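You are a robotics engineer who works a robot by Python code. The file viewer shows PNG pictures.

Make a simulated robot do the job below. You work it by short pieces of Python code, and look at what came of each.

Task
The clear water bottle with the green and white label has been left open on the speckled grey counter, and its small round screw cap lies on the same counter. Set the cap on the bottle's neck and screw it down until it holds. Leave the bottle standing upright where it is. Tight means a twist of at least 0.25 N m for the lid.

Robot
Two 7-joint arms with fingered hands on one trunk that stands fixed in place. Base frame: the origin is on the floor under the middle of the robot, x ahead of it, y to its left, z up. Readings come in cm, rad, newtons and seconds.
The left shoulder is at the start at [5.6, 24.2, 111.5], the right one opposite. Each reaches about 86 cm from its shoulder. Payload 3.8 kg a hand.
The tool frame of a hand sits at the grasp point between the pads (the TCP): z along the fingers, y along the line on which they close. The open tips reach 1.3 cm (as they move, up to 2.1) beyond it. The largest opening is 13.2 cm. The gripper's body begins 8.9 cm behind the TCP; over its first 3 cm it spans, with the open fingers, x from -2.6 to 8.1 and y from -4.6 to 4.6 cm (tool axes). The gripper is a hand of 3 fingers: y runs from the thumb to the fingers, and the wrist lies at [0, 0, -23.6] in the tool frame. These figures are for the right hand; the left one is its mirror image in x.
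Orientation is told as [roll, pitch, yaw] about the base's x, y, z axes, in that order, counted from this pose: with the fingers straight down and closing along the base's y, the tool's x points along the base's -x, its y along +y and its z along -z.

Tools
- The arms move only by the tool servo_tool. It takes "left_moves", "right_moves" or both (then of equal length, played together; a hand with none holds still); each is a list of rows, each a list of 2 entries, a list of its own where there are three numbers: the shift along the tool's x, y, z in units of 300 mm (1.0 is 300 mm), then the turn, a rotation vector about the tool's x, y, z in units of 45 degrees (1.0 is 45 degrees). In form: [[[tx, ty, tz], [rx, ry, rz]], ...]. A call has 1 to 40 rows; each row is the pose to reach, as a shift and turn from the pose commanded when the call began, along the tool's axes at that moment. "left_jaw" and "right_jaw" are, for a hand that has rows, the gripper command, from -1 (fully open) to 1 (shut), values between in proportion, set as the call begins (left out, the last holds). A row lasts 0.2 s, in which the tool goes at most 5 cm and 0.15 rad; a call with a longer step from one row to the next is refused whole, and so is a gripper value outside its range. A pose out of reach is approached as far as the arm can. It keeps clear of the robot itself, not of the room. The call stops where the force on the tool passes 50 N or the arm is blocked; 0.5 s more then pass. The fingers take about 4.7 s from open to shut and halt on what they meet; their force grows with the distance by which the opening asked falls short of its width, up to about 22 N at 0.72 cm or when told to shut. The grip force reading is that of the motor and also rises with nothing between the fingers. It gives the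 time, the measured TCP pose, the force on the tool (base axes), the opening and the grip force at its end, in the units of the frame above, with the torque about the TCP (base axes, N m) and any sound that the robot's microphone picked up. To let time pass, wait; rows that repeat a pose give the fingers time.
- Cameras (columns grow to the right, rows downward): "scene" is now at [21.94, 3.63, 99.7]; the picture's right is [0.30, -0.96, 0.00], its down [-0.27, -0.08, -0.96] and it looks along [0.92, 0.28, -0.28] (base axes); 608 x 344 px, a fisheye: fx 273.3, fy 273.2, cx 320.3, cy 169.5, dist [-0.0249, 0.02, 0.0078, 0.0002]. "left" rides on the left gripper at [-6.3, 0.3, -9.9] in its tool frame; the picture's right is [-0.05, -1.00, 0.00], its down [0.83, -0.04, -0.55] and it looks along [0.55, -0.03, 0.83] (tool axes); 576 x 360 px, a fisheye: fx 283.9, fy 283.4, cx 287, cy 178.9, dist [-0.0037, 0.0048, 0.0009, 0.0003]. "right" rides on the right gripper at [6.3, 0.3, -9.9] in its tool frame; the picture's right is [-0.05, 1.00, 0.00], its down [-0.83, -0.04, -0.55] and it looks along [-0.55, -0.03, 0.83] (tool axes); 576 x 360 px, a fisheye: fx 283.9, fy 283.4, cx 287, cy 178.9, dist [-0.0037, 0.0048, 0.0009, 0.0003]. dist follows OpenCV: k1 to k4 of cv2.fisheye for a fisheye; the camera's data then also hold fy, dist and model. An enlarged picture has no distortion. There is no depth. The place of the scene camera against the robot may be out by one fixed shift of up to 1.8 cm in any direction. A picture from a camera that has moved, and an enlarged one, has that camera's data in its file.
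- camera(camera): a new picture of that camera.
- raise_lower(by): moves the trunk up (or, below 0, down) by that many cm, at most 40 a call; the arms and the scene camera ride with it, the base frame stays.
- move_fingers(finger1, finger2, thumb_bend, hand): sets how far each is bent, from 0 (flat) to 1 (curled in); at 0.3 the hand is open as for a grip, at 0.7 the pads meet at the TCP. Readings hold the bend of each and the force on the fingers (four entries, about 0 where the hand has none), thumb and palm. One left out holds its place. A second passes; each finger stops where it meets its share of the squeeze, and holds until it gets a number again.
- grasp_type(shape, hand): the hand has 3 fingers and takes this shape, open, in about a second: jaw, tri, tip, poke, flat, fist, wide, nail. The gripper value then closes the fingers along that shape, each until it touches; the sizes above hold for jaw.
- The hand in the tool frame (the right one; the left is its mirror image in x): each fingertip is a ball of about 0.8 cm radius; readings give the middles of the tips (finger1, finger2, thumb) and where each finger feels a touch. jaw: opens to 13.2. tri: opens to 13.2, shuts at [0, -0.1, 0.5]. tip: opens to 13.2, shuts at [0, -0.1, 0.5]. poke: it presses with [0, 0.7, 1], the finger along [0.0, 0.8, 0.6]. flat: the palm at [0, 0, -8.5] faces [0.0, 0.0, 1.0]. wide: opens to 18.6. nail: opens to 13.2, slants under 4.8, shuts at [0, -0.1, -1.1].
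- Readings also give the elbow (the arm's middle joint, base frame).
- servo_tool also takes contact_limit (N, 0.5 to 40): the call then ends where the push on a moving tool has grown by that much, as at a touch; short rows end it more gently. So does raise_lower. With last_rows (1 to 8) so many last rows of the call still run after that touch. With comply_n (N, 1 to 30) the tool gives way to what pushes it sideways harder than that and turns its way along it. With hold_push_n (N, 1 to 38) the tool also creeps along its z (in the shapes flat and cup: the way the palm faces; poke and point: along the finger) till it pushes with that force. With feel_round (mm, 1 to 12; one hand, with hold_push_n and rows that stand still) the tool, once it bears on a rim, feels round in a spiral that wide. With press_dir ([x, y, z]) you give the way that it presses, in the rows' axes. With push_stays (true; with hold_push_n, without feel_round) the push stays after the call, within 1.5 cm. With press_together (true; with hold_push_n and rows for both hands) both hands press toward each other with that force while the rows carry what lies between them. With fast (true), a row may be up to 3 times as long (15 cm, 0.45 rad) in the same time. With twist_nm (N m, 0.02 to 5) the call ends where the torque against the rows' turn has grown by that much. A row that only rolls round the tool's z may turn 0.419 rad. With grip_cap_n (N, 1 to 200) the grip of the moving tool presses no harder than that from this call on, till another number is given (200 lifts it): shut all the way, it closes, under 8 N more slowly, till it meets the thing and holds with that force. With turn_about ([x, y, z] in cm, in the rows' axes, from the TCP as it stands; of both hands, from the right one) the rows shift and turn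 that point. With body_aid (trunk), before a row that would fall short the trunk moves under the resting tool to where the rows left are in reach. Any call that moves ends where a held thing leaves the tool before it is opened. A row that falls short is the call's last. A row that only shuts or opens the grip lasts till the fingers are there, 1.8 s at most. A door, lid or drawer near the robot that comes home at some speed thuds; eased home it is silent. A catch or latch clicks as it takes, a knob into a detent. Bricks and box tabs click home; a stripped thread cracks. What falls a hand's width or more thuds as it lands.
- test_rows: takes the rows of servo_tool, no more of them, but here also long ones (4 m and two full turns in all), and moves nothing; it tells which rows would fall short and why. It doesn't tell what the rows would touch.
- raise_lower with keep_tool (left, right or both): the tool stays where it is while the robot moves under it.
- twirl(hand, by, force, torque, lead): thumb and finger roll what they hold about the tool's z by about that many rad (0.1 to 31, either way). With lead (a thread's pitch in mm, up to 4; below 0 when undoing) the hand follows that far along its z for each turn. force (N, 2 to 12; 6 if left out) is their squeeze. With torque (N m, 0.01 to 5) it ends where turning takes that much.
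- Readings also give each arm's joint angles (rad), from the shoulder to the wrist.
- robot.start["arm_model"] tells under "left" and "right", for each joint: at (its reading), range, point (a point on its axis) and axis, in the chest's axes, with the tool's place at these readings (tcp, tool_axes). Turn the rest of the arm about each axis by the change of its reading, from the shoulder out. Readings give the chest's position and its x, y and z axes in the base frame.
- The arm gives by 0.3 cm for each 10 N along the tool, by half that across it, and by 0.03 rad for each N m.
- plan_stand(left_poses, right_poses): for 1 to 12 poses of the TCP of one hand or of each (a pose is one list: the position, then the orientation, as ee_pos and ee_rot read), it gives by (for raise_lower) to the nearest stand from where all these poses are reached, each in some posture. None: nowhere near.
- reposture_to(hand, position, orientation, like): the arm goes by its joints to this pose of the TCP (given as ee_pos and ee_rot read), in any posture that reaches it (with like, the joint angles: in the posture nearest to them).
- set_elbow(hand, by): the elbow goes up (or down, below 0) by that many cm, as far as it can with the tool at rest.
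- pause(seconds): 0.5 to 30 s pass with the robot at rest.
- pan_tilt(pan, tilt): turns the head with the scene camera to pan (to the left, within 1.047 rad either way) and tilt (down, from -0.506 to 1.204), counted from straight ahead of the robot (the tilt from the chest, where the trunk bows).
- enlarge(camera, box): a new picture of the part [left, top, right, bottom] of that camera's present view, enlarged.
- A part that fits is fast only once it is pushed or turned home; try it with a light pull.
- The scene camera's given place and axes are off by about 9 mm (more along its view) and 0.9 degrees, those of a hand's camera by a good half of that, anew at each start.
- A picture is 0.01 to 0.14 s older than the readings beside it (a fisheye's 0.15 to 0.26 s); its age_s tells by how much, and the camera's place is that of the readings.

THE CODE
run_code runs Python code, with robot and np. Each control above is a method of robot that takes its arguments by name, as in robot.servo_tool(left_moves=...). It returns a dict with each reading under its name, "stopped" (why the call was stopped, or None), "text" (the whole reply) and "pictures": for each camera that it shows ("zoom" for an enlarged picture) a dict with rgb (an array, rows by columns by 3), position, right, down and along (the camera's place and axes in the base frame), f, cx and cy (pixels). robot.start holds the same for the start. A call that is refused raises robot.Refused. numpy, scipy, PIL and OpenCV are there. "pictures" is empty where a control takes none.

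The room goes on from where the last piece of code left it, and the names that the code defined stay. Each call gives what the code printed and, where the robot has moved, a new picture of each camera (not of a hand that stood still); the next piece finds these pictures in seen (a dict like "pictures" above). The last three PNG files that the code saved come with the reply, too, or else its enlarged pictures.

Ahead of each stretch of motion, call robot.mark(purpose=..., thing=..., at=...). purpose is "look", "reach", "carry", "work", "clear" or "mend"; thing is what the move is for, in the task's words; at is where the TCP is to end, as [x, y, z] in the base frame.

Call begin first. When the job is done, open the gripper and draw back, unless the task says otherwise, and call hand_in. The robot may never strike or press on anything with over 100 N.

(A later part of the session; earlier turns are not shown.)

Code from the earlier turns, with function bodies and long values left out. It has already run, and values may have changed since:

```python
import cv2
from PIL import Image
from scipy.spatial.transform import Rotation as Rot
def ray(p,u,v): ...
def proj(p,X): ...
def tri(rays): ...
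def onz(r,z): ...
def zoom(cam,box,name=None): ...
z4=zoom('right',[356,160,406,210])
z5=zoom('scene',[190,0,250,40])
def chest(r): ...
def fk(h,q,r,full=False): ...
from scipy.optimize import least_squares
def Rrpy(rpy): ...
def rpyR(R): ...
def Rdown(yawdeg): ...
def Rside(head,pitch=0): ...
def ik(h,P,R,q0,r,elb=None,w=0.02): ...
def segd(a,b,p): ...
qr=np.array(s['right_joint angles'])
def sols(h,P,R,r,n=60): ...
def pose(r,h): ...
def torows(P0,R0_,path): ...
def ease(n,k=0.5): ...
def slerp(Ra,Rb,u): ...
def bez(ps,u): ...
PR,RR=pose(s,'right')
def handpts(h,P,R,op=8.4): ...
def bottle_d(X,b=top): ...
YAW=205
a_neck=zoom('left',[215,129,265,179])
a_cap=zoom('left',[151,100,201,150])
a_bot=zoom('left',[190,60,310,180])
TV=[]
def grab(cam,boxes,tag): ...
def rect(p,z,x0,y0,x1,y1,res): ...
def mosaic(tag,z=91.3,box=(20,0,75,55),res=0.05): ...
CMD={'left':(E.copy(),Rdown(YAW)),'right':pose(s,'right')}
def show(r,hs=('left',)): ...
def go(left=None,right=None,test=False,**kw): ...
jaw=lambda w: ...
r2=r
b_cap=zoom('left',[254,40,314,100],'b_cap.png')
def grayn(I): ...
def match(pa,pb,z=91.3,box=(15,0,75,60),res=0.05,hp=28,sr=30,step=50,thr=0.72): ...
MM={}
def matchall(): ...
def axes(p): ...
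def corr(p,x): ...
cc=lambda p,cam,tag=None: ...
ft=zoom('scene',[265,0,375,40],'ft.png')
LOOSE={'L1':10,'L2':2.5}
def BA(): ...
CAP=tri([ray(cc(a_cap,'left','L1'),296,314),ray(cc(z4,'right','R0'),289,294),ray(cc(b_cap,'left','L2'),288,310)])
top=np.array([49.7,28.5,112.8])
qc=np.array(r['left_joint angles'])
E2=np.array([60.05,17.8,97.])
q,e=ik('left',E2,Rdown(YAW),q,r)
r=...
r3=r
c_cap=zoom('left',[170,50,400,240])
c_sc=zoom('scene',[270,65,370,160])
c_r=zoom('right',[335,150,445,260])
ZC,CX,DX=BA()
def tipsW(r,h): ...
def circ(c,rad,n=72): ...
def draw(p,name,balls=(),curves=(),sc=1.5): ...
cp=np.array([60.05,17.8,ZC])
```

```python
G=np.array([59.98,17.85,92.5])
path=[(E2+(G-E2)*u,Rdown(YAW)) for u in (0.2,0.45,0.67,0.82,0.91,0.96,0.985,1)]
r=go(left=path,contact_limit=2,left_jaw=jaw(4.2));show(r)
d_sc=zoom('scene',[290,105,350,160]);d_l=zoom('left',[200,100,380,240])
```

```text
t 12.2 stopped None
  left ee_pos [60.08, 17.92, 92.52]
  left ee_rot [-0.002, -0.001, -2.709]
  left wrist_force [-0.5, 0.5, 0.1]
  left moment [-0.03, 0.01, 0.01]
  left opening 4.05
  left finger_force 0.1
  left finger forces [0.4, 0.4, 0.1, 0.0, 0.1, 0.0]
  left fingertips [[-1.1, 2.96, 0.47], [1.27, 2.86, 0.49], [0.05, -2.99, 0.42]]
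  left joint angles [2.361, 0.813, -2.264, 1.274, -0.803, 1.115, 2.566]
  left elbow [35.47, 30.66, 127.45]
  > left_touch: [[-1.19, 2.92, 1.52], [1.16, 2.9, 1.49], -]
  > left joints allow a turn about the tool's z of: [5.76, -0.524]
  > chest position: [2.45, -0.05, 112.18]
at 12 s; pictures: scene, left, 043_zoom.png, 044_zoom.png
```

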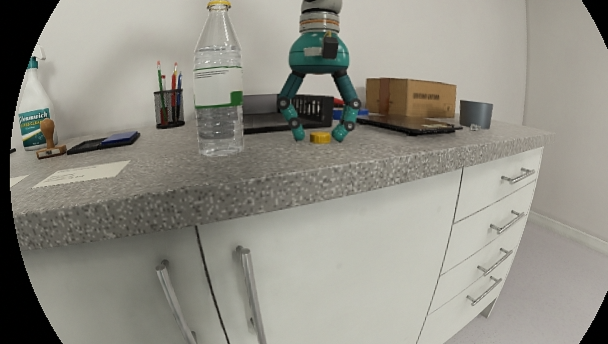

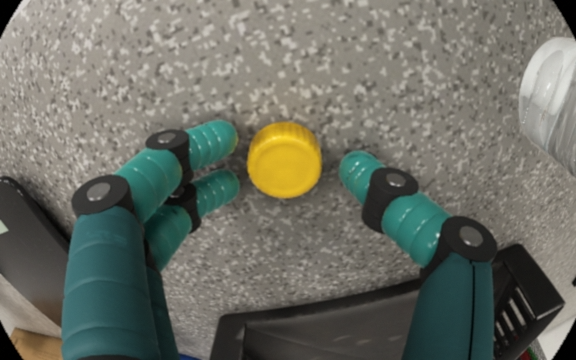

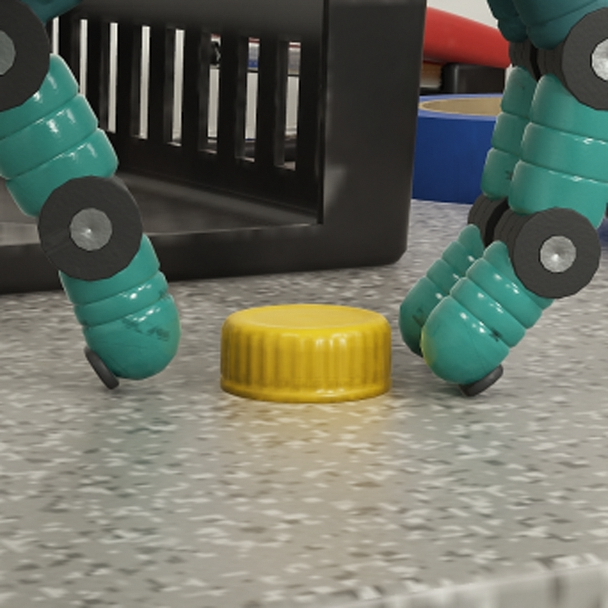

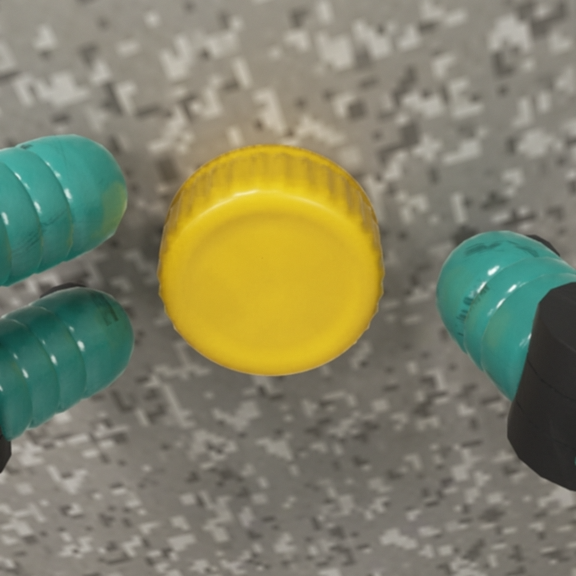

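```python
r4=r
grab('left',[[120,0,330,170],[270,0,480,170]],'L4')
r=go(left=[(G+[0,0,0.02],Rdown(YAW))],left_jaw=1);show(r)
e_sc=zoom('scene',[290,105,350,160],'e1.png');e_l=zoom('left',[200,100,380,240],'e2.png')
```

```text
t 13.7 stopped None
  left ee_pos [59.97, 17.83, 92.46]
  left ee_rot [-0.002, -0.001, -2.709]
  left wrist_force [0.0, -0.4, 0.0]
  left moment [-0.02, 0.01, -0.01]
  left opening 2.44
  left finger_force 22.3
  left finger forces [11.4, 11.1, 0.0, 0.0, 20.6, 0.0]
  left fingertips [[-1.2, 2.11, 0.42], [1.17, 2.12, 0.52], [0.03, -1.75, 0.3]]
  left joint angles [2.361, 0.813, -2.264, 1.274, -0.803, 1.115, 2.566]
  left elbow [35.47, 30.66, 127.45]
  > left_touch: [[-0.93, 1.7, 0.39], [0.96, 1.62, 0.43], [-0.07, -1.17, 0.3]]
  > left joints allow a turn about the tool's z of: [5.76, -0.524]
  > chest position: [2.47, -0.05, 112.18]
at 14 s; pictures: scene, left, e1.png, e2.png
```

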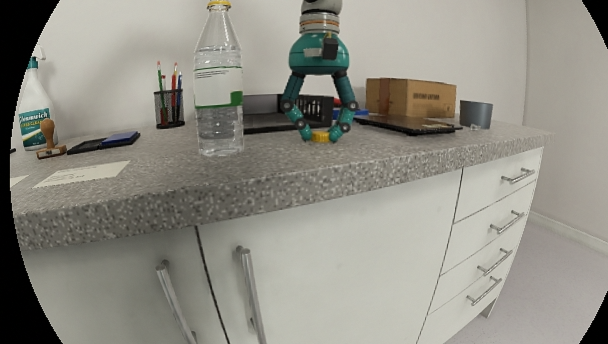

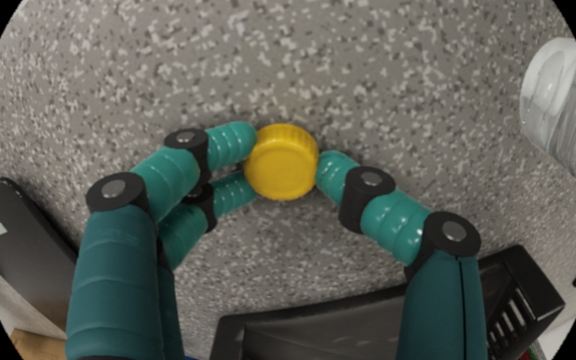

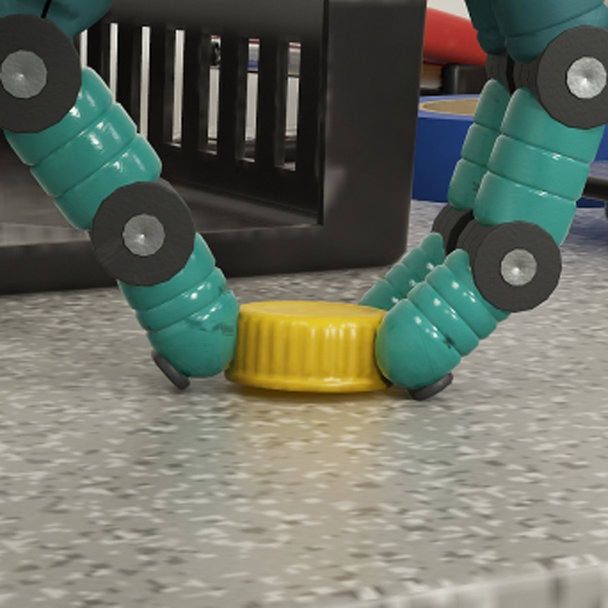

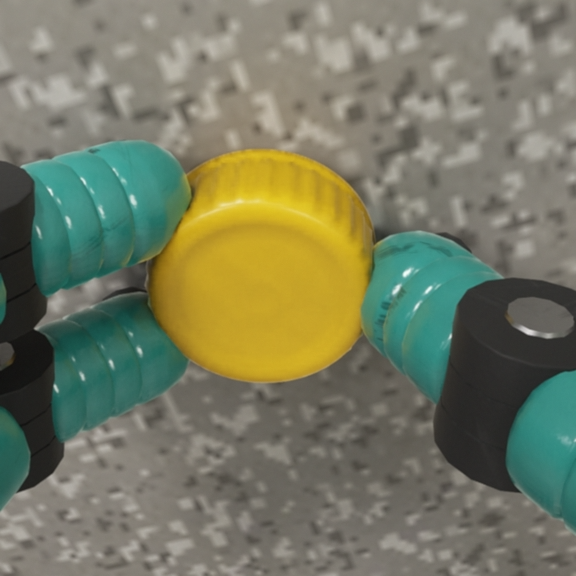

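```python
r5=r
LOOSE['L4']=0.7
matchall()
ZK=91.02
def BA():
    tags=sorted({p['tag'] for p in TV})
    def xs(v,p): 
        k=tags.index(p['tag']);return (v[1:7] if p['cam']=='left' else v[7:13])+v[13+6*k:19+6*k]
    def pl(p,x,X,z):
        C=axes(p);d=(X-p['position'])@np.linalg.inv(C).T@(C@Rot.from_rotvec(x[3:]).as_matrix()).T;o=p['position']+C@x[:3]
        return (o+d*((z-o[2])/d[:,2:3]))[:,:2]
    D=[(TV[i],TV[j],np.array(m)) for (i,j),m in MM.items() if m]
    sig=np.concatenate([np.array([.05,.05,.05,.0015,.0015,.0015])*LOOSE.get(t,1) for t in tags])
    def f(v):
        e=[((pl(a,xs(v,a),m[:,0],v[0])-pl(b,xs(v,b),m[:,1],v[0]))/0.03).ravel() for a,b,m in D]
        e.append(v[1:13]/np.tile([.3,.3,.4,.006,.006,.006],2));e.append(v[13:]/sig);e.append([(v[0]-ZK)/0.05])
        return np.concatenate(e)
    v=np.zeros(13+6*len(tags));v[0]=ZK
    o=least_squares(f,v,loss='soft_l1',f_scale=2,x_scale='jac');sd=np.sqrt(np.diag(np.linalg.inv(o.jac.T@o.jac)))
    print('z',o.x[0],sd[0],'L',o.x[1:7],sd[1:7],'R',o.x[7:13],sd[7:13],'med',np.median(np.abs(o.fun))*0.03)
    return o.x[0],{'left':o.x[1:7],'right':o.x[7:13]},{t:o.x[13+6*k:19+6*k] for k,t in enumerate(tags)}
ZC,CX,DX=BA();print(DX)
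def ycont(p,smin=150,seed=None):
    hsv=cv2.cvtColor(cv2.GaussianBlur(p['rgb'],(0,0),0.8),cv2.COLOR_RGB2HSV)
    m=((hsv[...,0]>18)&(hsv[...,0]<34)&(hsv[...,1]>smin)&(hsv[...,2]>140)).astype('u1')
    g=cv2.dilate(((hsv[...,0]>50)&(hsv[...,0]<100)&(hsv[...,1]>70)).astype('u1'),np.ones((21,21)))
    cs,_=cv2.findContours(m,cv2.RETR_EXTERNAL,cv2.CHAIN_APPROX_NONE)
    c=(max(cs,key=cv2.contourArea) if seed is None else max(cs,key=lambda c:cv2.pointPolygonTest(c,seed,True)))[:,0]
    return c[g[c[:,1],c[:,0]]==0][::3].astype(float)
def projN(p,X):
    D=X-p['position'];w=D@p['along'];return np.c_[p['cx']+p['f']*(D@p['right'])/w,p['cy']+p['f']*(D@p['down'])/w]
from scipy.spatial import ConvexHull
def cappts(c,tx,ty,sh):
    rb,rs,h,f=sh
    prof=[(rb-0.04,0),(rb,0.06),(rb,0.15),(rs,h-f),(rs-0.134*f,h-0.5*f),(rs-0.5*f,h-0.134*f),(rs-f,h)]
    X=np.vstack([circ([0,0,z],rad,60) for rad,z in prof])
    return Rot.from_rotvec([tx,ty,0]).apply(X)+c
def sil(p,X,pts):
    H=ConvexHull(projN(p,X)).equations;return (pts@H[:,:2].T+H[:,2]).max(1)+0.5
vs=[cc(a_cap,'left','L1'),cc(z4,'right','R0'),cc(b_cap,'left','L2'),cc(c_cap,'left','L3'),cc(d_l,'left','L4')]
cs=[ycont(p) for p in vs];cd=ycont(d_sc,170)
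T2=tipsW(r2,'left');T3=tipsW(r3,'left');T4=tipsW(r4,'left')
obs=[(ft,T2[2],(169,341)),(ft,T2[0],(417,344)),(c_sc,T3[2],(252/1.5,428/1.5)),(c_sc,T3[0],(663/1.5,434/1.5)),(d_sc,T4[2],(131,332)),(d_sc,T4[0],(466,339))]
def f(v):
    X=cappts([v[0],v[1],ZC],0,0,v[2:6]);x=v[6:12]
    e=[sil(p,X,c)*0.3 for p,c in zip(vs,cs)]+[sil(corr(d_sc,x),X,cd)*0.3]
    e+=[(proj(corr(p,x),P)-uv)/4 for p,P,uv in obs]+[x/np.array([1.2,1.2,1.4,.012,.012,.012])]
    e+=[(proj(corr(z5,x),v[12:15])-(287,80))/4,(proj(cc(a_neck,'left','L1'),v[12:15])-(278,353))/4]
    return np.concatenate(e)
o=least_squares(f,[60,17.8,1.55,1.5,1.25,0.2,-1.5,0.8,0,0,0,0,49.7,28.5,112.8],loss='soft_l1',x_scale='jac');print(o.x,np.abs(o.fun).mean(),o.fun[-22:])
print(np.sqrt(np.diag(np.linalg.inv(o.jac.T@o.jac))))
SH=o.x[2:6];CX['scene']=o.x[6:12];MOUTH=o.x[12:15]
def fitcap(views,c0):
    o=least_squares(lambda v:np.concatenate([sil(p,cappts(v[:3],v[3],v[4],SH),c) for p,c in views]),[*c0,0,0],loss='soft_l1',x_scale='jac')
    return o.x,np.abs(o.fun).mean()
def drawfit(p,X,c,name):
    I=p['rgb'].copy();U=projN(p,X);cv2.polylines(I,[(U[ConvexHull(U).vertices]*16).astype(np.int32)],True,(255,0,0),1,cv2.LINE_AA,4)
    for u in c.astype(int): I[u[1],u[0]]=(0,0,255)
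    Image.fromarray(I).save(name)
print('check',fitcap([(cc(d_sc,'scene'),cd),(cc(d_l,'left','L4'),cs[-1])],[60,17.8,91]))
views=[(cc(e_sc,'scene'),ycont(e_sc,185)),(cc(e_l,'left'),ycont(e_l))]
v,er=fitcap(views,[60,17.7,91.1]);print(v,er)
P,R=pose(r5,'left');print('in tool',R.T@(v[:3]-P),R.T@Rot.from_rotvec([v[3],v[4],0]).apply([0,0,-1]))
for (p,c),n in zip(views,('f1.png','f2.png')): drawfit(p,cappts(v[:3],v[3],v[4],SH),c,n)
```

```text
z 91.02704767125734 0.0494404627115501 L [-0.008  0.022  0.439 -0.002 -0.001 -0.004] [0.066 0.082 0.069 0.002 0.003 0.004] R [-0.192 -0.222 -0.077 -0.005  0.002  0.004] [0.086 0.101 0.136 0.002 0.003 0.004] med 0.007777740464021577
{'L0': array([-0.001, -0.014,  0.018, -0.   , -0.   , -0.   ]), 'L1': array([ 0.158, -0.076,  0.137,  0.01 , -0.017,  0.02 ]), 'L2': array([ 0.077, -0.043, -0.331,  0.   ,  0.   ,  0.003]), 'L3': array([ 0.129, -0.154,  0.057,  0.002,  0.002,  0.002]), 'L4': array([-0.015,  0.022,  0.005, -0.   , -0.   , -0.   ]), 'R0': array([-0.005, -0.006, -0.001, -0.   ,  0.   ,  0.   ])}
[ 59.948  17.784   1.55    1.52    1.125  -0.     -1.987   1.229  -3.826
  -0.006  -0.013   0.024  48.089  28.258 114.3  ] 0.5483495474182998 [ 2.663 20.644 -3.223 17.74   3.984  5.953 -1.127  3.612  7.296  2.026
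  0.683 -0.186 -1.656  1.024 -2.733 -0.473 -1.05   2.021  1.839 -0.012
  0.64  -0.092]
[0.005 0.003 0.005 0.052 0.014 0.053 0.87  0.539 0.523 0.012 0.019 0.01
 0.18  0.054 0.29 ]
check (array([59.933, 17.78 , 91.023,  0.009,  0.02 ]), np.float64(2.655144508778281))
[59.904 17.703 91.198  0.029  0.06 ] 3.195292972154439
in tool [-0.112  0.09   1.262] [-0.042 -0.049  0.998]
at 14 s; pictures: f1.png, f2.png
```

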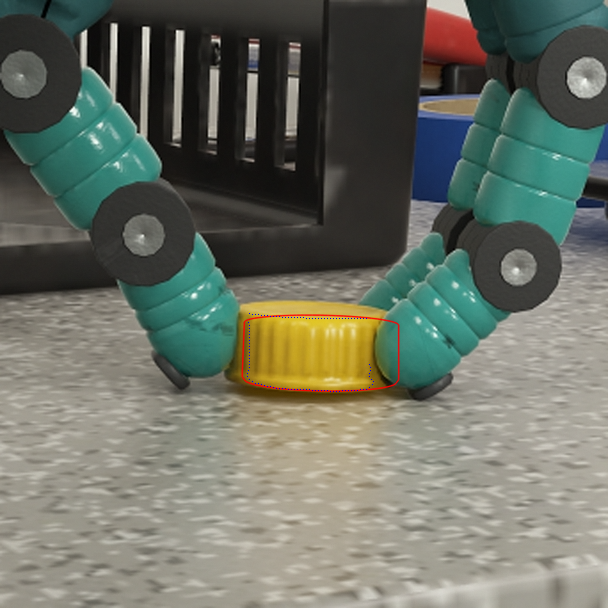

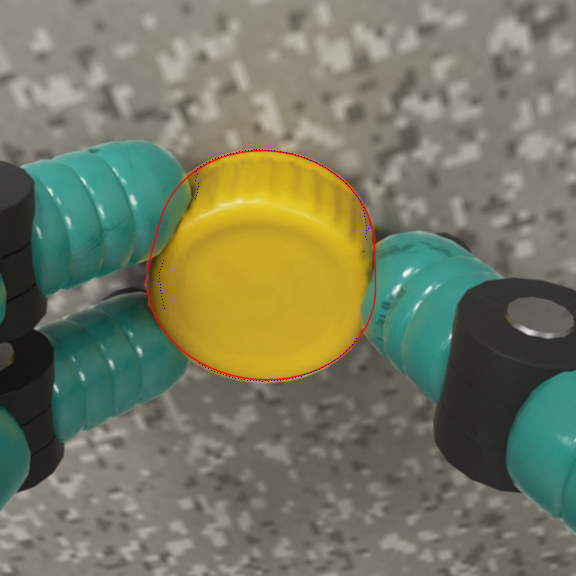

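```python
def ycont(p,thr=100,seed=None,gd=27):
    I=cv2.GaussianBlur(p['rgb'],(0,0),0.8).astype(int)
    m=((I[...,0]-I[...,2])>thr).astype('u1')
    g=cv2.dilate(((I[...,1]-I[...,0])>18).astype('u1'),np.ones((gd,gd)))
    cs,_=cv2.findContours(m,cv2.RETR_EXTERNAL,cv2.CHAIN_APPROX_NONE)
    c=(max(cs,key=cv2.contourArea) if seed is None else max(cs,key=lambda c:cv2.pointPolygonTest(c,seed,True)))[:,0]
    H=ConvexHull(c).equations;on=(c@H[:,:2].T+H[:,2]).max(1)>-3
    return c[(g[c[:,1],c[:,0]]==0)&on][::3].astype(float)
cs=[ycont(p,95) for p in vs];cd=ycont(d_sc,105)
def f(v):
    X=cappts([v[0],v[1],ZC],0,0,v[2:6]);x=v[6:12]
    e=[sil(p,X,c)*0.3 for p,c in zip(vs,cs)]+[sil(corr(d_sc,x),X,cd)*0.15]
    e+=[(proj(corr(p,x),P)-uv)/4 for p,P,uv in obs]+[x/np.array([1.2,1.2,1.4,.012,.012,.012])]
    e+=[(proj(corr(z5,x),v[12:15])-(287,80))/4,(proj(cc(a_neck,'left','L1'),v[12:15])-(278,353))/4]
    return np.concatenate(e)
o=least_squares(f,[60,17.8,1.55,1.5,1.25,0.2,-1.5,0.8,0,0,0,0,49.7,28.5,112.8],x_scale='jac');print(o.x,np.abs(o.fun).mean(),o.fun[-22:])
print(np.sqrt(np.diag(np.linalg.inv(o.jac.T@o.jac))))
SH=o.x[2:6];CX['scene']=o.x[6:12];MOUTH=o.x[12:15]
print('check',fitcap([(cc(d_sc,'scene'),cd),(cc(d_l,'left','L4'),cs[-1])],[60,17.8,91]))
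views=[(cc(e_sc,'scene'),ycont(e_sc,118)),(cc(e_l,'left'),ycont(e_l,95))]
v,er=fitcap(views,[60,17.7,91.1]);print(v,er)
P,R=pose(r5,'left');print('in tool',R.T@(v[:3]-P),R.T@Rot.from_rotvec([v[3],v[4],0]).apply([0,0,-1]))
for (p,c),n in zip(views,('f1.png','f2.png')): drawfit(p,cappts(v[:3],v[3],v[4],SH),c,n)
b=MOUTH.copy()
draw(cc(a_bot,'left','L1'),'f3.png',curves=[circ([b[0],b[1],z],rad) for z,rad in((b[2],1.25),(b[2]-1.7,1.65),(104.5,3.25),(97,3.2),(92,3.2))])
```

```text
[ 59.948  17.784   1.567   1.469   1.169  -0.046  -2.358   0.788   0.333
  -0.008   0.004  -0.004  49.592  28.369 111.909] 0.28894513250236725 [ 1.621  2.776  2.412  1.837 -0.149 -0.66   1.577 -0.936  0.397 -1.413
  1.787 -1.104 -1.965  0.656  0.238 -0.693  0.366 -0.327 -1.527  0.526
 -1.198  0.285]
[0.005 0.003 0.004 0.038 0.013 0.038 0.424 0.368 0.203 0.01  0.01  0.005
 0.069 0.045 0.099]
check (array([59.946, 17.782, 91.021,  0.012, -0.005]), np.float64(1.3627528805138336))
[59.933 17.704 91.149  0.025  0.06 ] 1.2876377795686162
in tool [-0.085  0.101  1.311] [-0.043 -0.046  0.998]
at 14 s; pictures: f1.png, f2.png, f3.png
```

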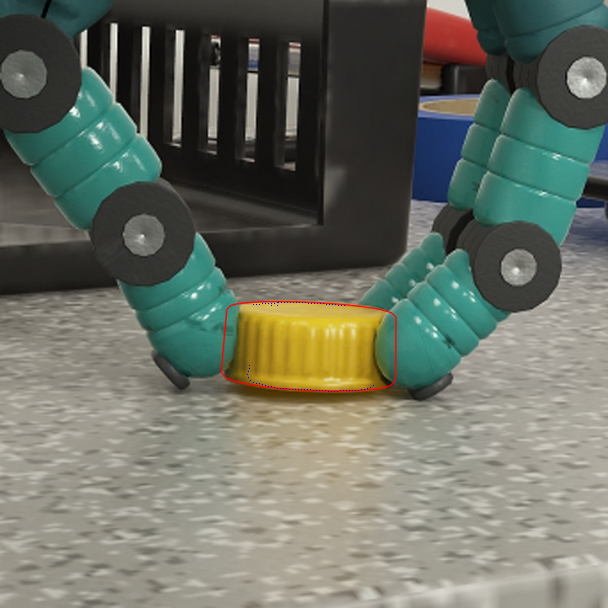

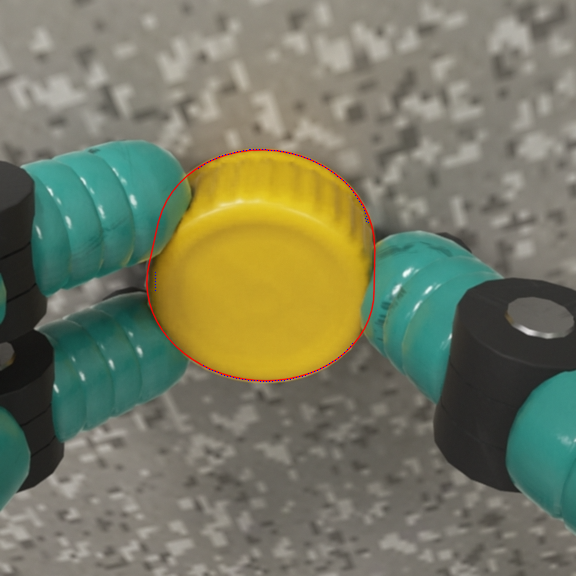

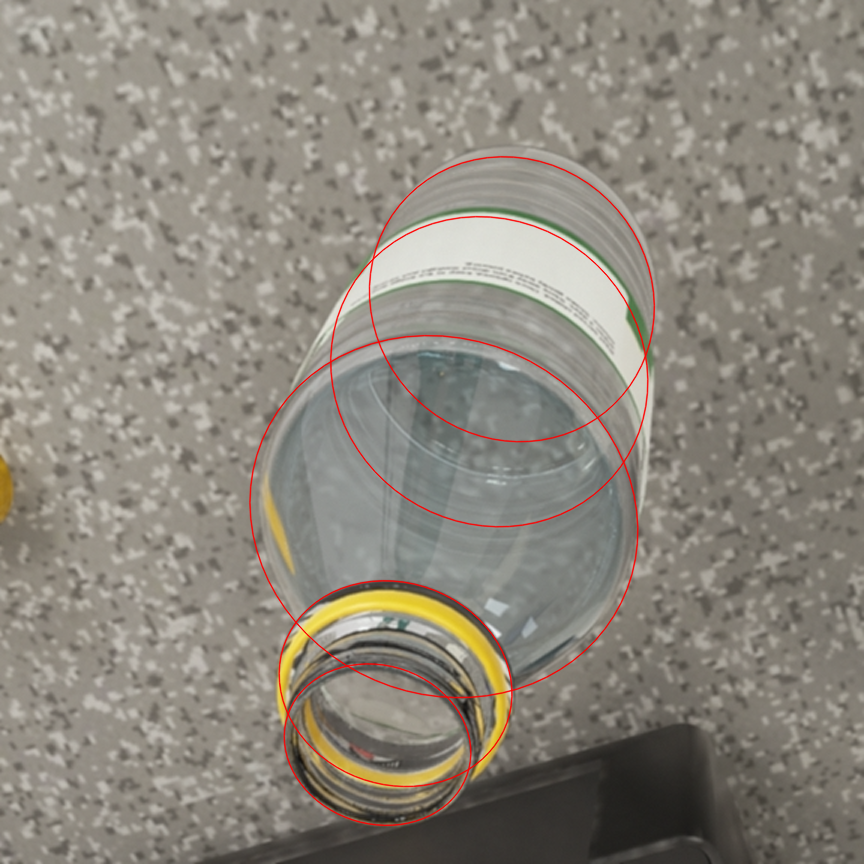

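```python
def align(a):
    a=np.array(a,float);a/=np.linalg.norm(a);c=np.cross(a,[0,0,1]);return Rot.from_rotvec(c/np.linalg.norm(c)*np.arcsin(np.linalg.norm(c))).as_matrix()
capA=np.array([-0.043,-0.046,0.998]);capB=np.array([-0.085,0.10,1.31])
top=np.array([49.55,28.45,112.0])
RHov=Rdown(YAW)@align(capA);H=top+[0,0,2.5]-RHov@capB
N=28;U=ease(N,1.0)
G0=CMD['left'][0]
lp=[(bez([G0,[60,17.8,108],[60.5,17.3,120],[54,24,119],H],u),slerp(Rdown(YAW),RHov,np.clip((u-0.05)/0.9,0,1))) for u in U]
Rg=Rside(65);B=np.array([top[0],top[1],100.])-0.45*Rg[:,2]
ur=np.r_[ease(21,0.6),np.ones(N-21)]
rp=[(bez([PR,[42,5,108],B-19*Rg[:,2],B],u**1.25),slerp(RR,Rg,w)) for u,w in zip(U,ur)]
q=qr.copy()
for i,(a,b) in enumerate(zip(lp,rp)):
    hl=handpts('left',*a,5.0);hr=handpts('right',*b,7.2);w=b[0]-23.6*b[1][:,2]
    print(i,a[0].round(1),round(bottle_d(hl,top),1),'|',b[0].round(1),w.round(1),round(bottle_d(hr[np.abs((hr-b[0])@b[1][:,1])>1],top),1),round(hr[:,2].min(),1),round(np.linalg.norm(hl[:,None]-hr[None],axis=2).min(),1))
print(go(left=lp,right=rp,test=True))
```

```text
0 [60.  17.8 92.8] 6.1 | [ 37.2   2.3 122.1] [ 37.7   1.4 145.7] 21.8 120.5 20.4
1 [60.  17.8 93.4] 6.1 | [ 37.2   2.4 121.9] [ 38.4   0.3 145.4] 21.7 119.9 19.7
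2 [60.  17.8 94.5] 6.1 | [ 37.4   2.4 121.6] [ 39.2  -1.  144.8] 21.5 119.1 18.6
3 [60.  17.8 95.9] 6.1 | [ 37.5   2.5 121. ] [ 40.   -2.5 143.9] 21.2 118.1 17.1
4 [60.  17.8 97.6] 6.1 | [ 37.8   2.7 120.2] [ 40.9  -4.2 142.6] 20.9 116.8 15.2
5 [60.  17.8 99.5] 6.1 | [ 38.1   2.9 119.3] [ 41.7  -6.  140.8] 20.5 115.3 13.1
6 [ 60.   17.9 101.6] 6.1 | [ 38.4   3.2 118.1] [ 42.3  -7.8 138.6] 20.0 113.7 11.1
7 [ 59.9  17.9 103.7] 6.0 | [ 38.8   3.6 116.8] [ 42.8  -9.6 136. ] 19.6 112.0 9.6
8 [ 59.8  18.  105.9] 5.9 | [ 39.2   4.  115.4] [ 42.9 -11.2 133.1] 19.1 110.3 9.0
9 [ 59.6  18.2 108. ] 5.9 | [ 39.7   4.6 113.9] [ 42.9 -12.5 129.9] 18.4 108.6 8.0
10 [ 59.4  18.5 110. ] 6.1 | [ 40.1   5.2 112.3] [ 42.5 -13.6 126.4] 17.8 107.0 8.7
11 [ 59.   18.8 111.8] 6.2 | [ 40.5   6.  110.8] [ 41.9 -14.2 122.9] 17.3 105.4 9.3
12 [ 58.6  19.3 113.4] 5.9 | [ 41.    6.9 109.2] [ 41.1 -14.4 119.4] 16.8 104.1 10.5
13 [ 58.   19.8 114.8] 5.3 | [ 41.4   8.  107.7] [ 40.1 -14.1 116. ] 16.1 102.8 11.6
14 [ 57.4  20.5 115.8] 4.8 | [ 41.9   9.2 106.3] [ 39.1 -13.3 112.8] 15.2 101.8 11.1
15 [ 56.6  21.3 116.6] 4.4 | [ 42.4  10.6 105. ] [ 38.1 -12.1 109.9] 14.2 100.9 11.2
16 [ 55.8  22.1 117.2] 4.2 | [ 42.9  12.1 103.9] [ 37.2 -10.5 107.3] 13.2 100.2 11.6
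17 [ 55.   23.  117.5] 4.0 | [ 43.5  13.8 102.9] [ 36.5  -8.6 105.1] 12.0 99.6 12.2
18 [ 54.1  23.9 117.6] 4.0 | [ 44.2  15.6 102. ] [ 35.9  -6.5 103.3] 10.8 99.2 12.7
19 [ 53.3  24.7 117.5] 3.9 | [ 44.9  17.5 101.4] [ 35.6  -4.3 101.9] 9.5 98.6 13.1
20 [ 52.5  25.6 117.3] 3.7 | [ 45.6  19.4 100.9] [ 35.6  -2.  100.9] 7.8 98.1 13.3
21 [ 51.7  26.3 117.1] 3.5 | [ 46.4  21.2 100.5] [ 36.4  -0.2 100.5] 6.3 97.7 12.6
22 [ 51.1  27.  116.8] 3.5 | [ 47.1  23.  100.3] [ 37.1   1.6 100.3] 5.2 97.5 11.2
23 [ 50.5  27.6 116.5] 3.1 | [ 47.8  24.6 100.1] [ 37.8   3.3 100.1] 4.4 97.3 10.0
24 [ 50.1  28.  116.2] 2.8 | [ 48.4  26.  100. ] [ 38.5   4.7 100. ] 4.0 97.2 9.0
25 [ 49.8  28.3 116. ] 2.6 | [ 48.9  27.1 100. ] [ 39.    5.7 100. ] 3.9 97.2 8.3
26 [ 49.6  28.5 115.9] 2.5 | [ 49.2  27.8 100. ] [ 39.3   6.4 100. ] 3.9 97.2 7.9
27 [ 49.5  28.6 115.8] 2.5 | [ 49.4  28.  100. ] [ 39.4   6.7 100. ] 4.0 97.2 7.8
every row is in reach
left fingertips at the last pose, as now bent (base frame): [[49.3, 26.2, 115.4], [51.5, 27.2, 115.5], [48.8, 30.2, 115.4]]
right fingertips at the last pose, as now bent (base frame): [[56.2, 25.3, 101.2], [56.2, 25.3, 98.8], [42.7, 31.5, 100.0]]
at 14 s; pictures: scene
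```

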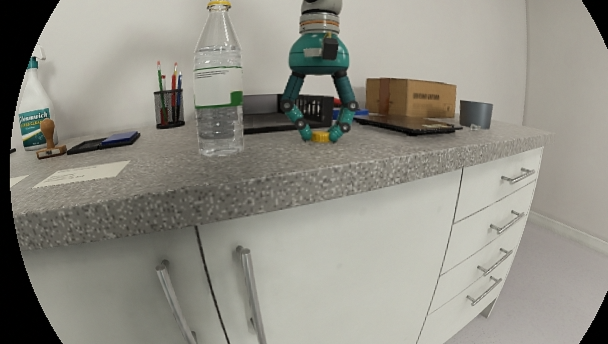

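```python
robot.mark(purpose='carry',thing='screw cap',at=[float(x) for x in H])
r=go(left=lp,right=rp,right_jaw=jaw(9.5));show(r,('left','right'))
r6=r
g_sc=zoom('scene',[175,0,265,4],'g1.png');g_l=zoom('left',[215,85,365,215],'g2.png')
print(g_sc['f'],g_sc['cx'],g_sc['cy'])
```

```text
t 19.7 stopped None
  left ee_pos [49.49, 28.71, 115.77]
  left ee_rot [0.04, 0.04, -2.707]
  left wrist_force [0.3, 0.1, -0.9]
  left moment [0.02, 0.03, 0.0]
  left opening 2.44
  left finger_force 21.6
  left finger forces [11.0, 11.0, 0.0, 0.0, 20.3, 0.0]
  left fingertips [[-1.2, 2.11, 0.42], [1.17, 2.12, 0.52], [0.03, -1.75, 0.3]]
  left joint angles [2.709, 1.358, -1.979, 1.536, -0.983, 1.66, 2.618]
  left elbow [22.87, 44.16, 133.51]
  right ee_pos [49.37, 27.94, 99.92]
  right ee_rot [1.858, 1.572, -0.148]
  right wrist_force [0.0, -0.4, -0.5]
  right moment [-0.01, -0.02, 0.02]
  right opening 9.45
  right finger_force 0.0
  right finger forces [0.0, 0.0, 0.0, 0.1, 0.0, 0.1]
  right fingertips [[1.21, 5.63, 0.51], [-1.17, 5.61, 0.47], [0.06, -5.63, 0.37]]
  right joint angles [1.169, 0.143, -0.824, 1.658, 0.33, -0.445, 1.941]
  right elbow [30.04, -20.17, 89.92]
  > left_touch: [[-0.88, 1.63, 0.41], [0.9, 1.6, 0.45], [-0.02, -1.23, 0.33]]
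  > left joints allow a turn about the tool's z of: [5.76, -0.524]
  > right joints allow a turn about the tool's z of: [1.571, -6.283]
  > chest position: [2.55, 0.08, 112.33]
1315.2 919.6 1307.4
at 20 s; pictures: scene, right, left, g1.png, g2.png
```

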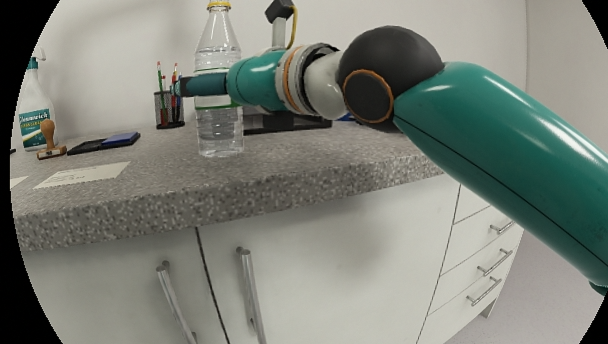

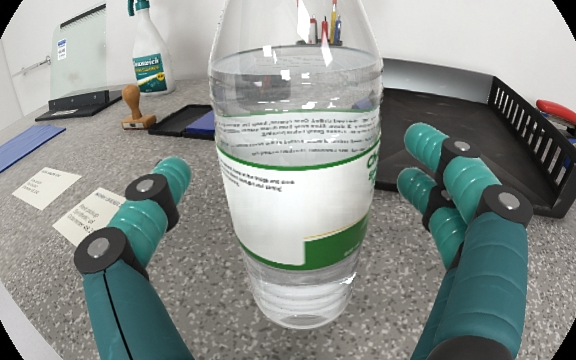

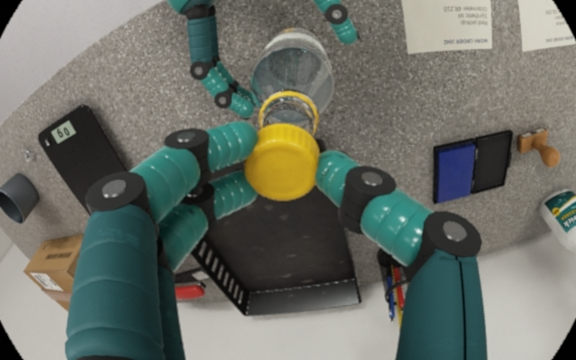

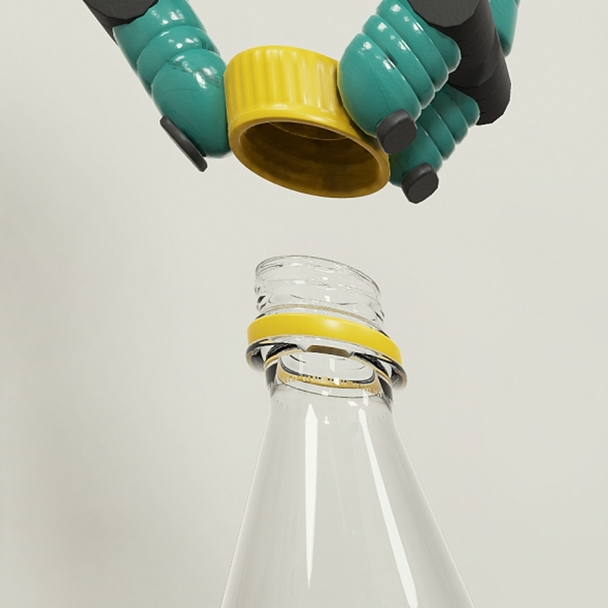

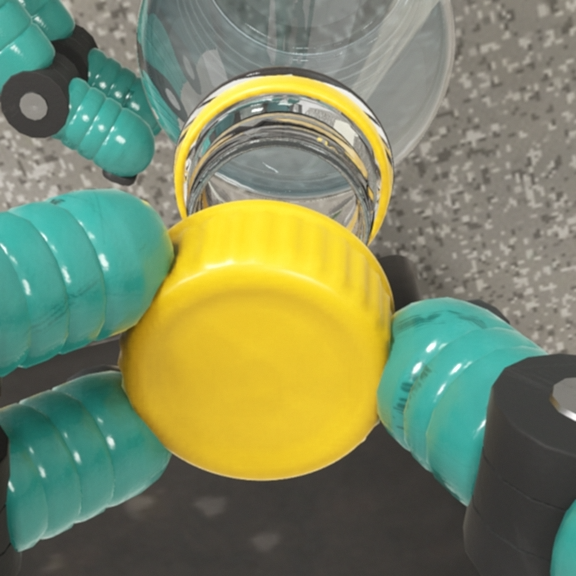

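```python
robot.mark(purpose='reach',thing='water bottle',at=[float(x) for x in B])
r=go(right=[(B,Rg)],right_jaw=1,grip_cap_n=15);show(r,('left','right'))
r7=r
grab('left',[[20,20,220,140],[330,0,530,150]],'L5')
h_sc=zoom('scene',[178,0,262,4],'h1.png');h_l=zoom('left',[215,75,365,215],'h2.png');h_r=zoom('right',[100,0,500,4],'h3.png')
```

```text
t 22.2 stopped None
  left ee_pos [49.49, 28.69, 115.79]
  left ee_rot [0.04, 0.04, -2.707]
  left wrist_force [0.4, 0.7, 0.4]
  left moment [-0.02, 0.01, -0.02]
  left opening 2.44
  left finger_force 22.1
  left finger forces [11.0, 11.0, 0.1, 0.1, 20.1, 0.0]
  left fingertips [[-1.2, 2.11, 0.42], [1.17, 2.12, 0.52], [0.03, -1.75, 0.3]]
  left joint angles [2.709, 1.356, -1.979, 1.534, -0.983, 1.662, 2.618]
  left elbow [22.99, 43.94, 133.07]
  right ee_pos [49.37, 27.97, 99.93]
  right ee_rot [1.714, 1.572, -0.291]
  right wrist_force [1.1, -0.1, 0.4]
  right moment [-0.01, 0.01, 0.0]
  right opening 5.58
  right finger_force 14.8
  right finger forces [6.5, 6.5, 0.0, 0.0, 12.5, 0.1]
  right fingertips [[1.23, 3.56, 0.52], [-1.19, 3.57, 0.54], [-0.04, -3.57, 0.4]]
  right joint angles [1.169, 0.141, -0.824, 1.658, 0.328, -0.447, 1.941]
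  right elbow [30.11, -19.96, 89.91]
  > left_mean force: [0.22, 0.1, 0.01]
  > left_touch: [[-0.87, 1.62, 0.45], [0.88, 1.62, 0.5], [0.08, -1.21, 0.27]]
  > right_mean force: [0.29, -0.09, 0.01]
  > right_touch: [[1.21, 3.1, 0.59], [-1.17, 3.13, 0.54], [0.0, -3.0, 0.38]]
  > right joints allow a turn about the tool's z of: [1.571, -6.283]
  > chest position: [2.54, 0.08, 112.34]
at 22 s; pictures: scene, right, h1.png, h2.png, h3.png
```

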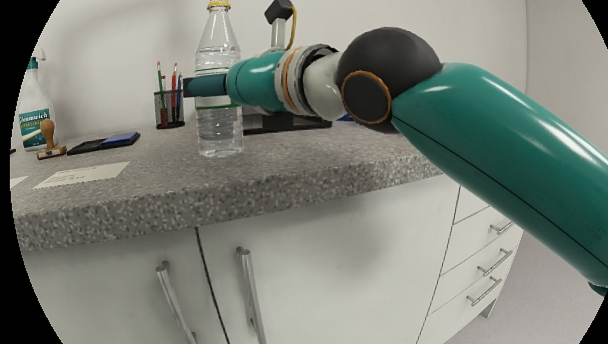

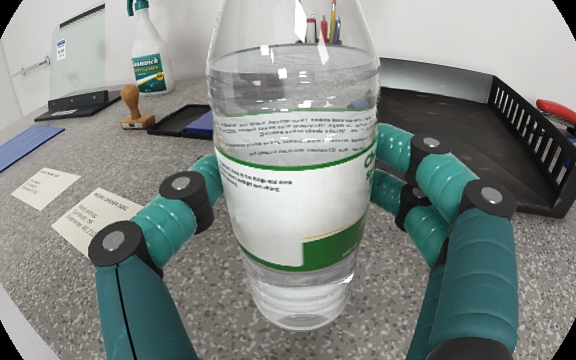

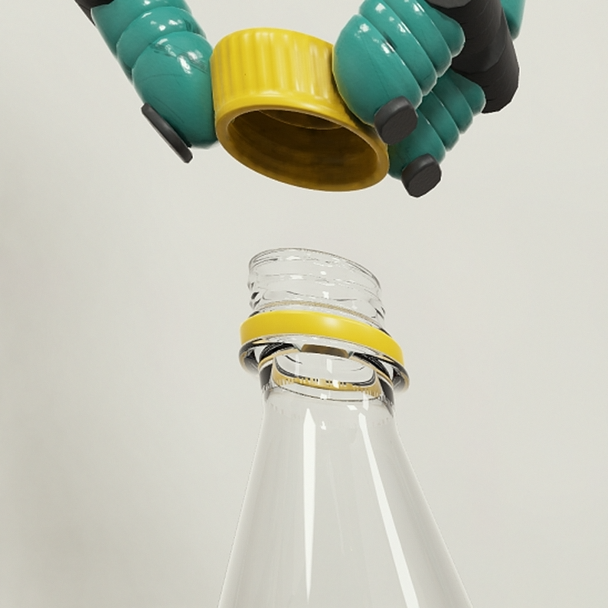

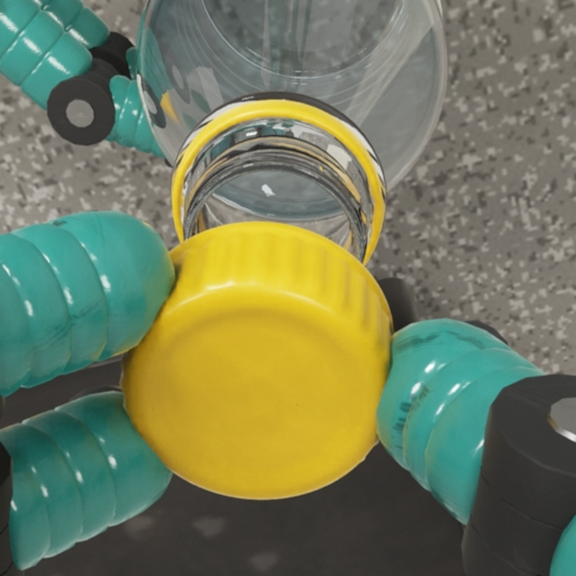

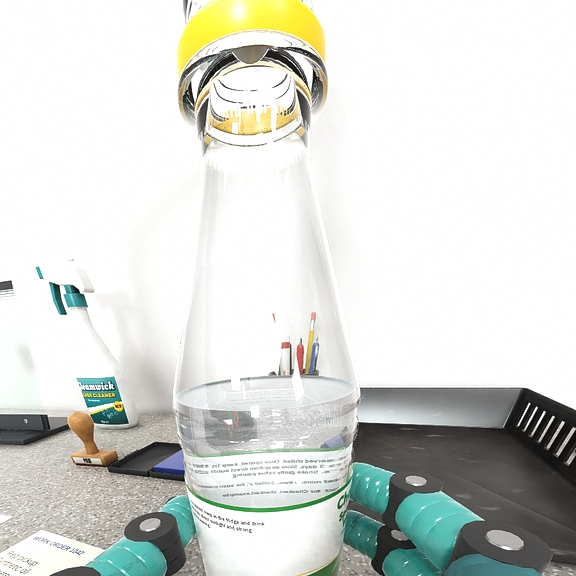

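```python
LOOSE['L5']=0.7
matchall();ZC,CX2,DX=BA();CX.update(CX2);print(DX['L5'])
ps,pl_=cc(h_sc,'scene'),cc(h_l,'left','L5')
def masked(p,poly):
    q=dict(p);m=np.zeros(p['rgb'].shape[:2],'u1');cv2.fillPoly(m,[np.array(poly,np.int32)],1);q['rgb']=np.where(m[...,None]>0,p['rgb'],128).astype('u1');return q
cs_=ycont(h_sc,75,seed=(280,80));cl=ycont(h_l,90,seed=(260,380));cl=cl[cl[:,1]>280]
cl=np.vstack([cl,[(200,233),(225,225),(262,222),(300,227),(330,241),(355,259)]])
views=[(ps,cs_),(pl_,cl)]
v,er=fitcap(views,[49.5,28.5,114.5]);print('cap',v,er)
P,R=pose(r7,'left');print('in tool',R.T@(v[:3]-P),R.T@Rot.from_rotvec([v[3],v[4],0]).apply([0,0,-1]))
rs_=ycont(h_sc,85,seed=(320,325));rs_=rs_[rs_[:,1]<330+(rs_[:,0]-240)*0.17]
rl=ycont(masked(h_l,[(150,70),(410,70),(410,250),(150,215)]),85,seed=(280,108));rl=rl[rl[:,1]<205+(rl[:,0]-150)*0.13]
def ringpts(w): return np.vstack([circ([w[0],w[1],w[2]+dz],w[3]-dr,90) for dz,dr in((0,0.05),(-0.06,0),(-0.42,0))])
o=least_squares(lambda w:np.r_[sil(ps,ringpts(w),rs_),sil(pl_,ringpts(w),rl)],[49.5,28.4,110.8,1.5],loss='soft_l1');w=o.x;print('ring',w,np.abs(o.fun).mean())
mp=np.array([(250,263),(262,251),(290,247),(320,250),(350,260),(372,274),(381,288)],float)
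o=least_squares(lambda m:sil(ps,circ([w[0],w[1],m[0]],m[1]),mp),[112,1.25]);print('mouth',o.x,o.fun);mz=o.x[0]
for p,n in((ps,'f1.png'),(pl_,'f2.png')):
    Rc=Rot.from_rotvec([v[3],v[4],0])
    draw(p,n,curves=[Rc.apply(circ([0,0,0],1.55))+v[:3],Rc.apply(circ([0,0,1.17],1.48))+v[:3],circ(w[:3],w[3]),circ(w[:3]-[0,0,.42],w[3]),circ([w[0],w[1],mz],o.x[1])])
```

```text
z 91.03162362343026 0.049644424147578886 L [ 0.03  -0.009  0.452 -0.002 -0.002 -0.004] [0.047 0.063 0.063 0.001 0.002 0.003] R [-0.217 -0.219 -0.109 -0.005  0.002  0.004] [0.077 0.09  0.111 0.002 0.002 0.003] med 0.0069654975222093185
[ 0.047 -0.042  0.033  0.     0.     0.001]
cap [ 49.783  28.514 114.13    0.016   0.016] 1.5548287368945861
in tool [0.125 0.216 1.677] [-0.048 -0.061  0.997]
ring [ 49.585  28.417 110.76    1.617] 1.2506550872409254
mouth [111.933   1.235] [-9.148 -4.259 -1.193  0.74   1.414  2.929  7.496]
at 22 s; pictures: f1.png, f2.png
```

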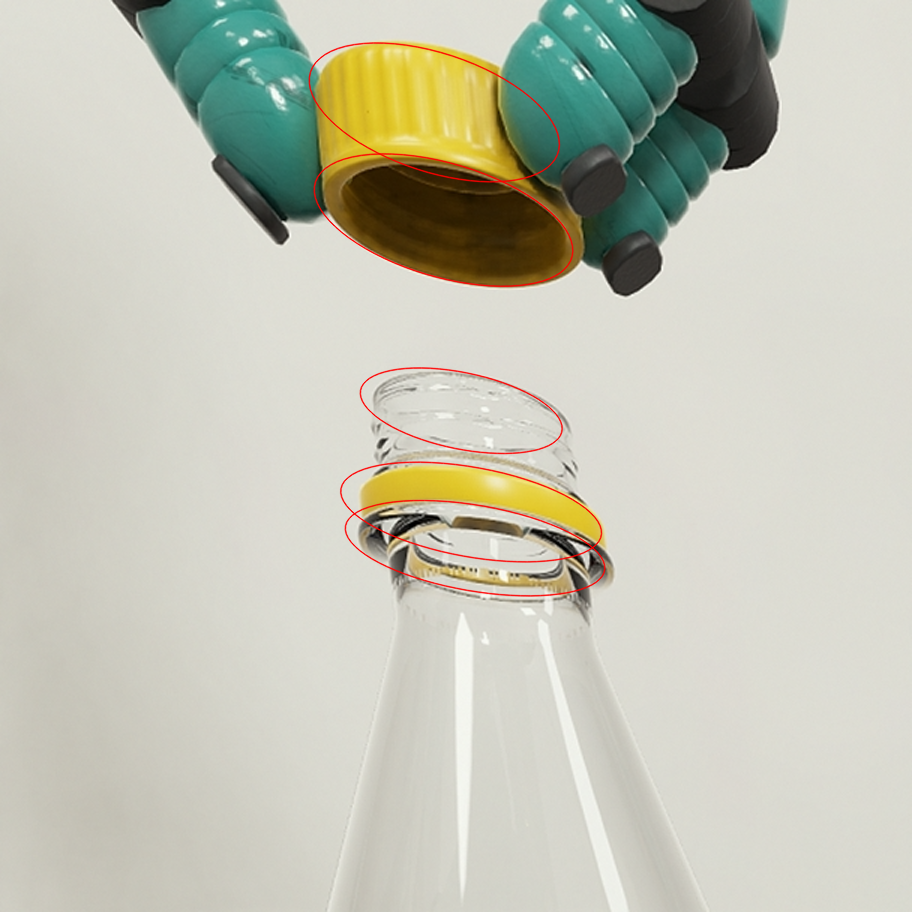

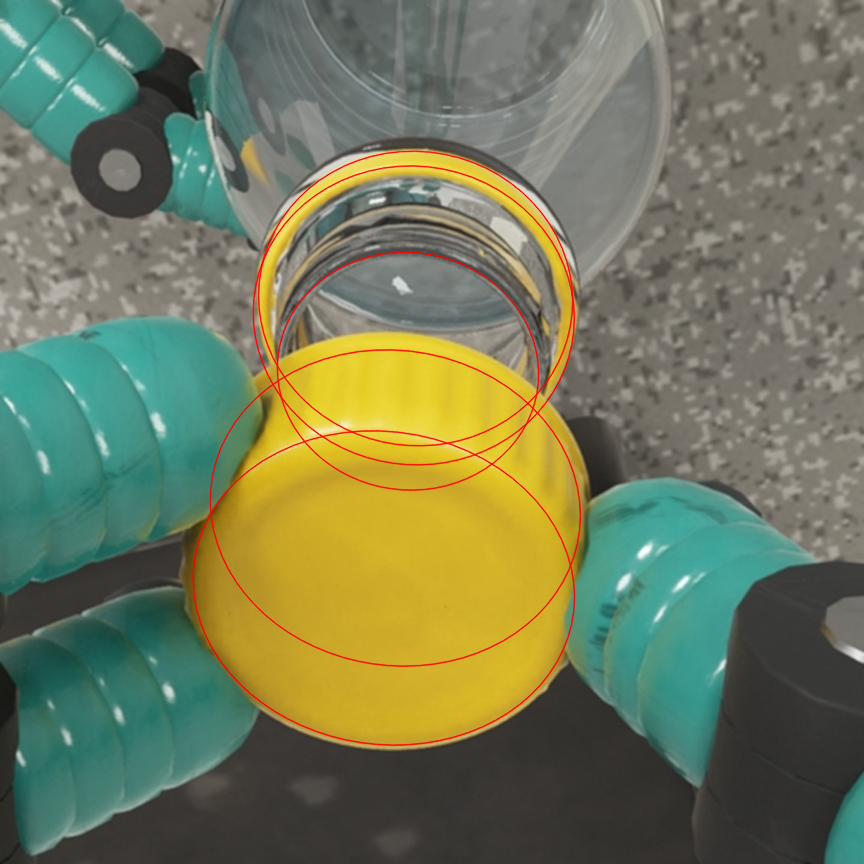

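```python
def f(u):
    v,w,x,m=u[:5],u[5:9],u[9:15],u[15:17];p=corr(h_sc,CX['scene']+x);X=cappts(v[:3],v[3],v[4],SH)
    return np.r_[sil(p,X,cs_),sil(pl_,X,cl),3*sil(pl_,X,cl[-6:]),sil(p,ringpts(w),rs_),sil(pl_,ringpts(w),rl),sil(p,circ([w[0],w[1],m[0]],m[1]),mp),
      ((R.T@(v[:3]-P))[2]-1.31)/0.01,x/np.array([.2,.2,.2,.002,.002,.002])]
o=least_squares(f,np.r_[49.55,28.5,114.5,0,0,49.5,28.4,111,1.55,np.zeros(6),112.2,1.25],loss='soft_l1',f_scale=2,x_scale='jac');u=o.x
v,w,x,m=u[:5],u[5:9],u[9:15],u[15:17];print(v,w,x,m,np.abs(o.fun).mean())
print('in tool',R.T@(v[:3]-P),R.T@Rot.from_rotvec([v[3],v[4],0]).apply([0,0,-1]))
CX['scene2']=CX['scene']+x;ps=cc(h_sc,'scene2')
for p,n in((ps,'f1.png'),(pl_,'f2.png')):
    Rc=Rot.from_rotvec([v[3],v[4],0])
    draw(p,n,balls=tipsW(r7,'left'),curves=[Rc.apply(circ([0,0,0],1.55))+v[:3],Rc.apply(circ([0,0,0],1.36))+v[:3],Rc.apply(circ([0,0,1.17],1.48))+v[:3],circ(w[:3],w[3]),circ(w[:3]-[0,0,.42],w[3]),circ([w[0],w[1],m[0]],m[1])])
tr=tipsW(r7,'right');print('grip centre',(tr[0]+tr[1])/4+tr[2]/2)
```

```text
[ 49.504  28.377 114.486  -0.017  -0.016] [ 49.397  28.347 111.178   1.56 ] [-0.151 -0.267 -0.095  0.006 -0.    -0.002] [112.33    1.209] 0.6217316415559028
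in tool [-0.171  0.237  1.309] [-0.033 -0.018  0.999]
grip centre [49.563 28.393 99.92 ]
at 22 s; pictures: f1.png, f2.png
```

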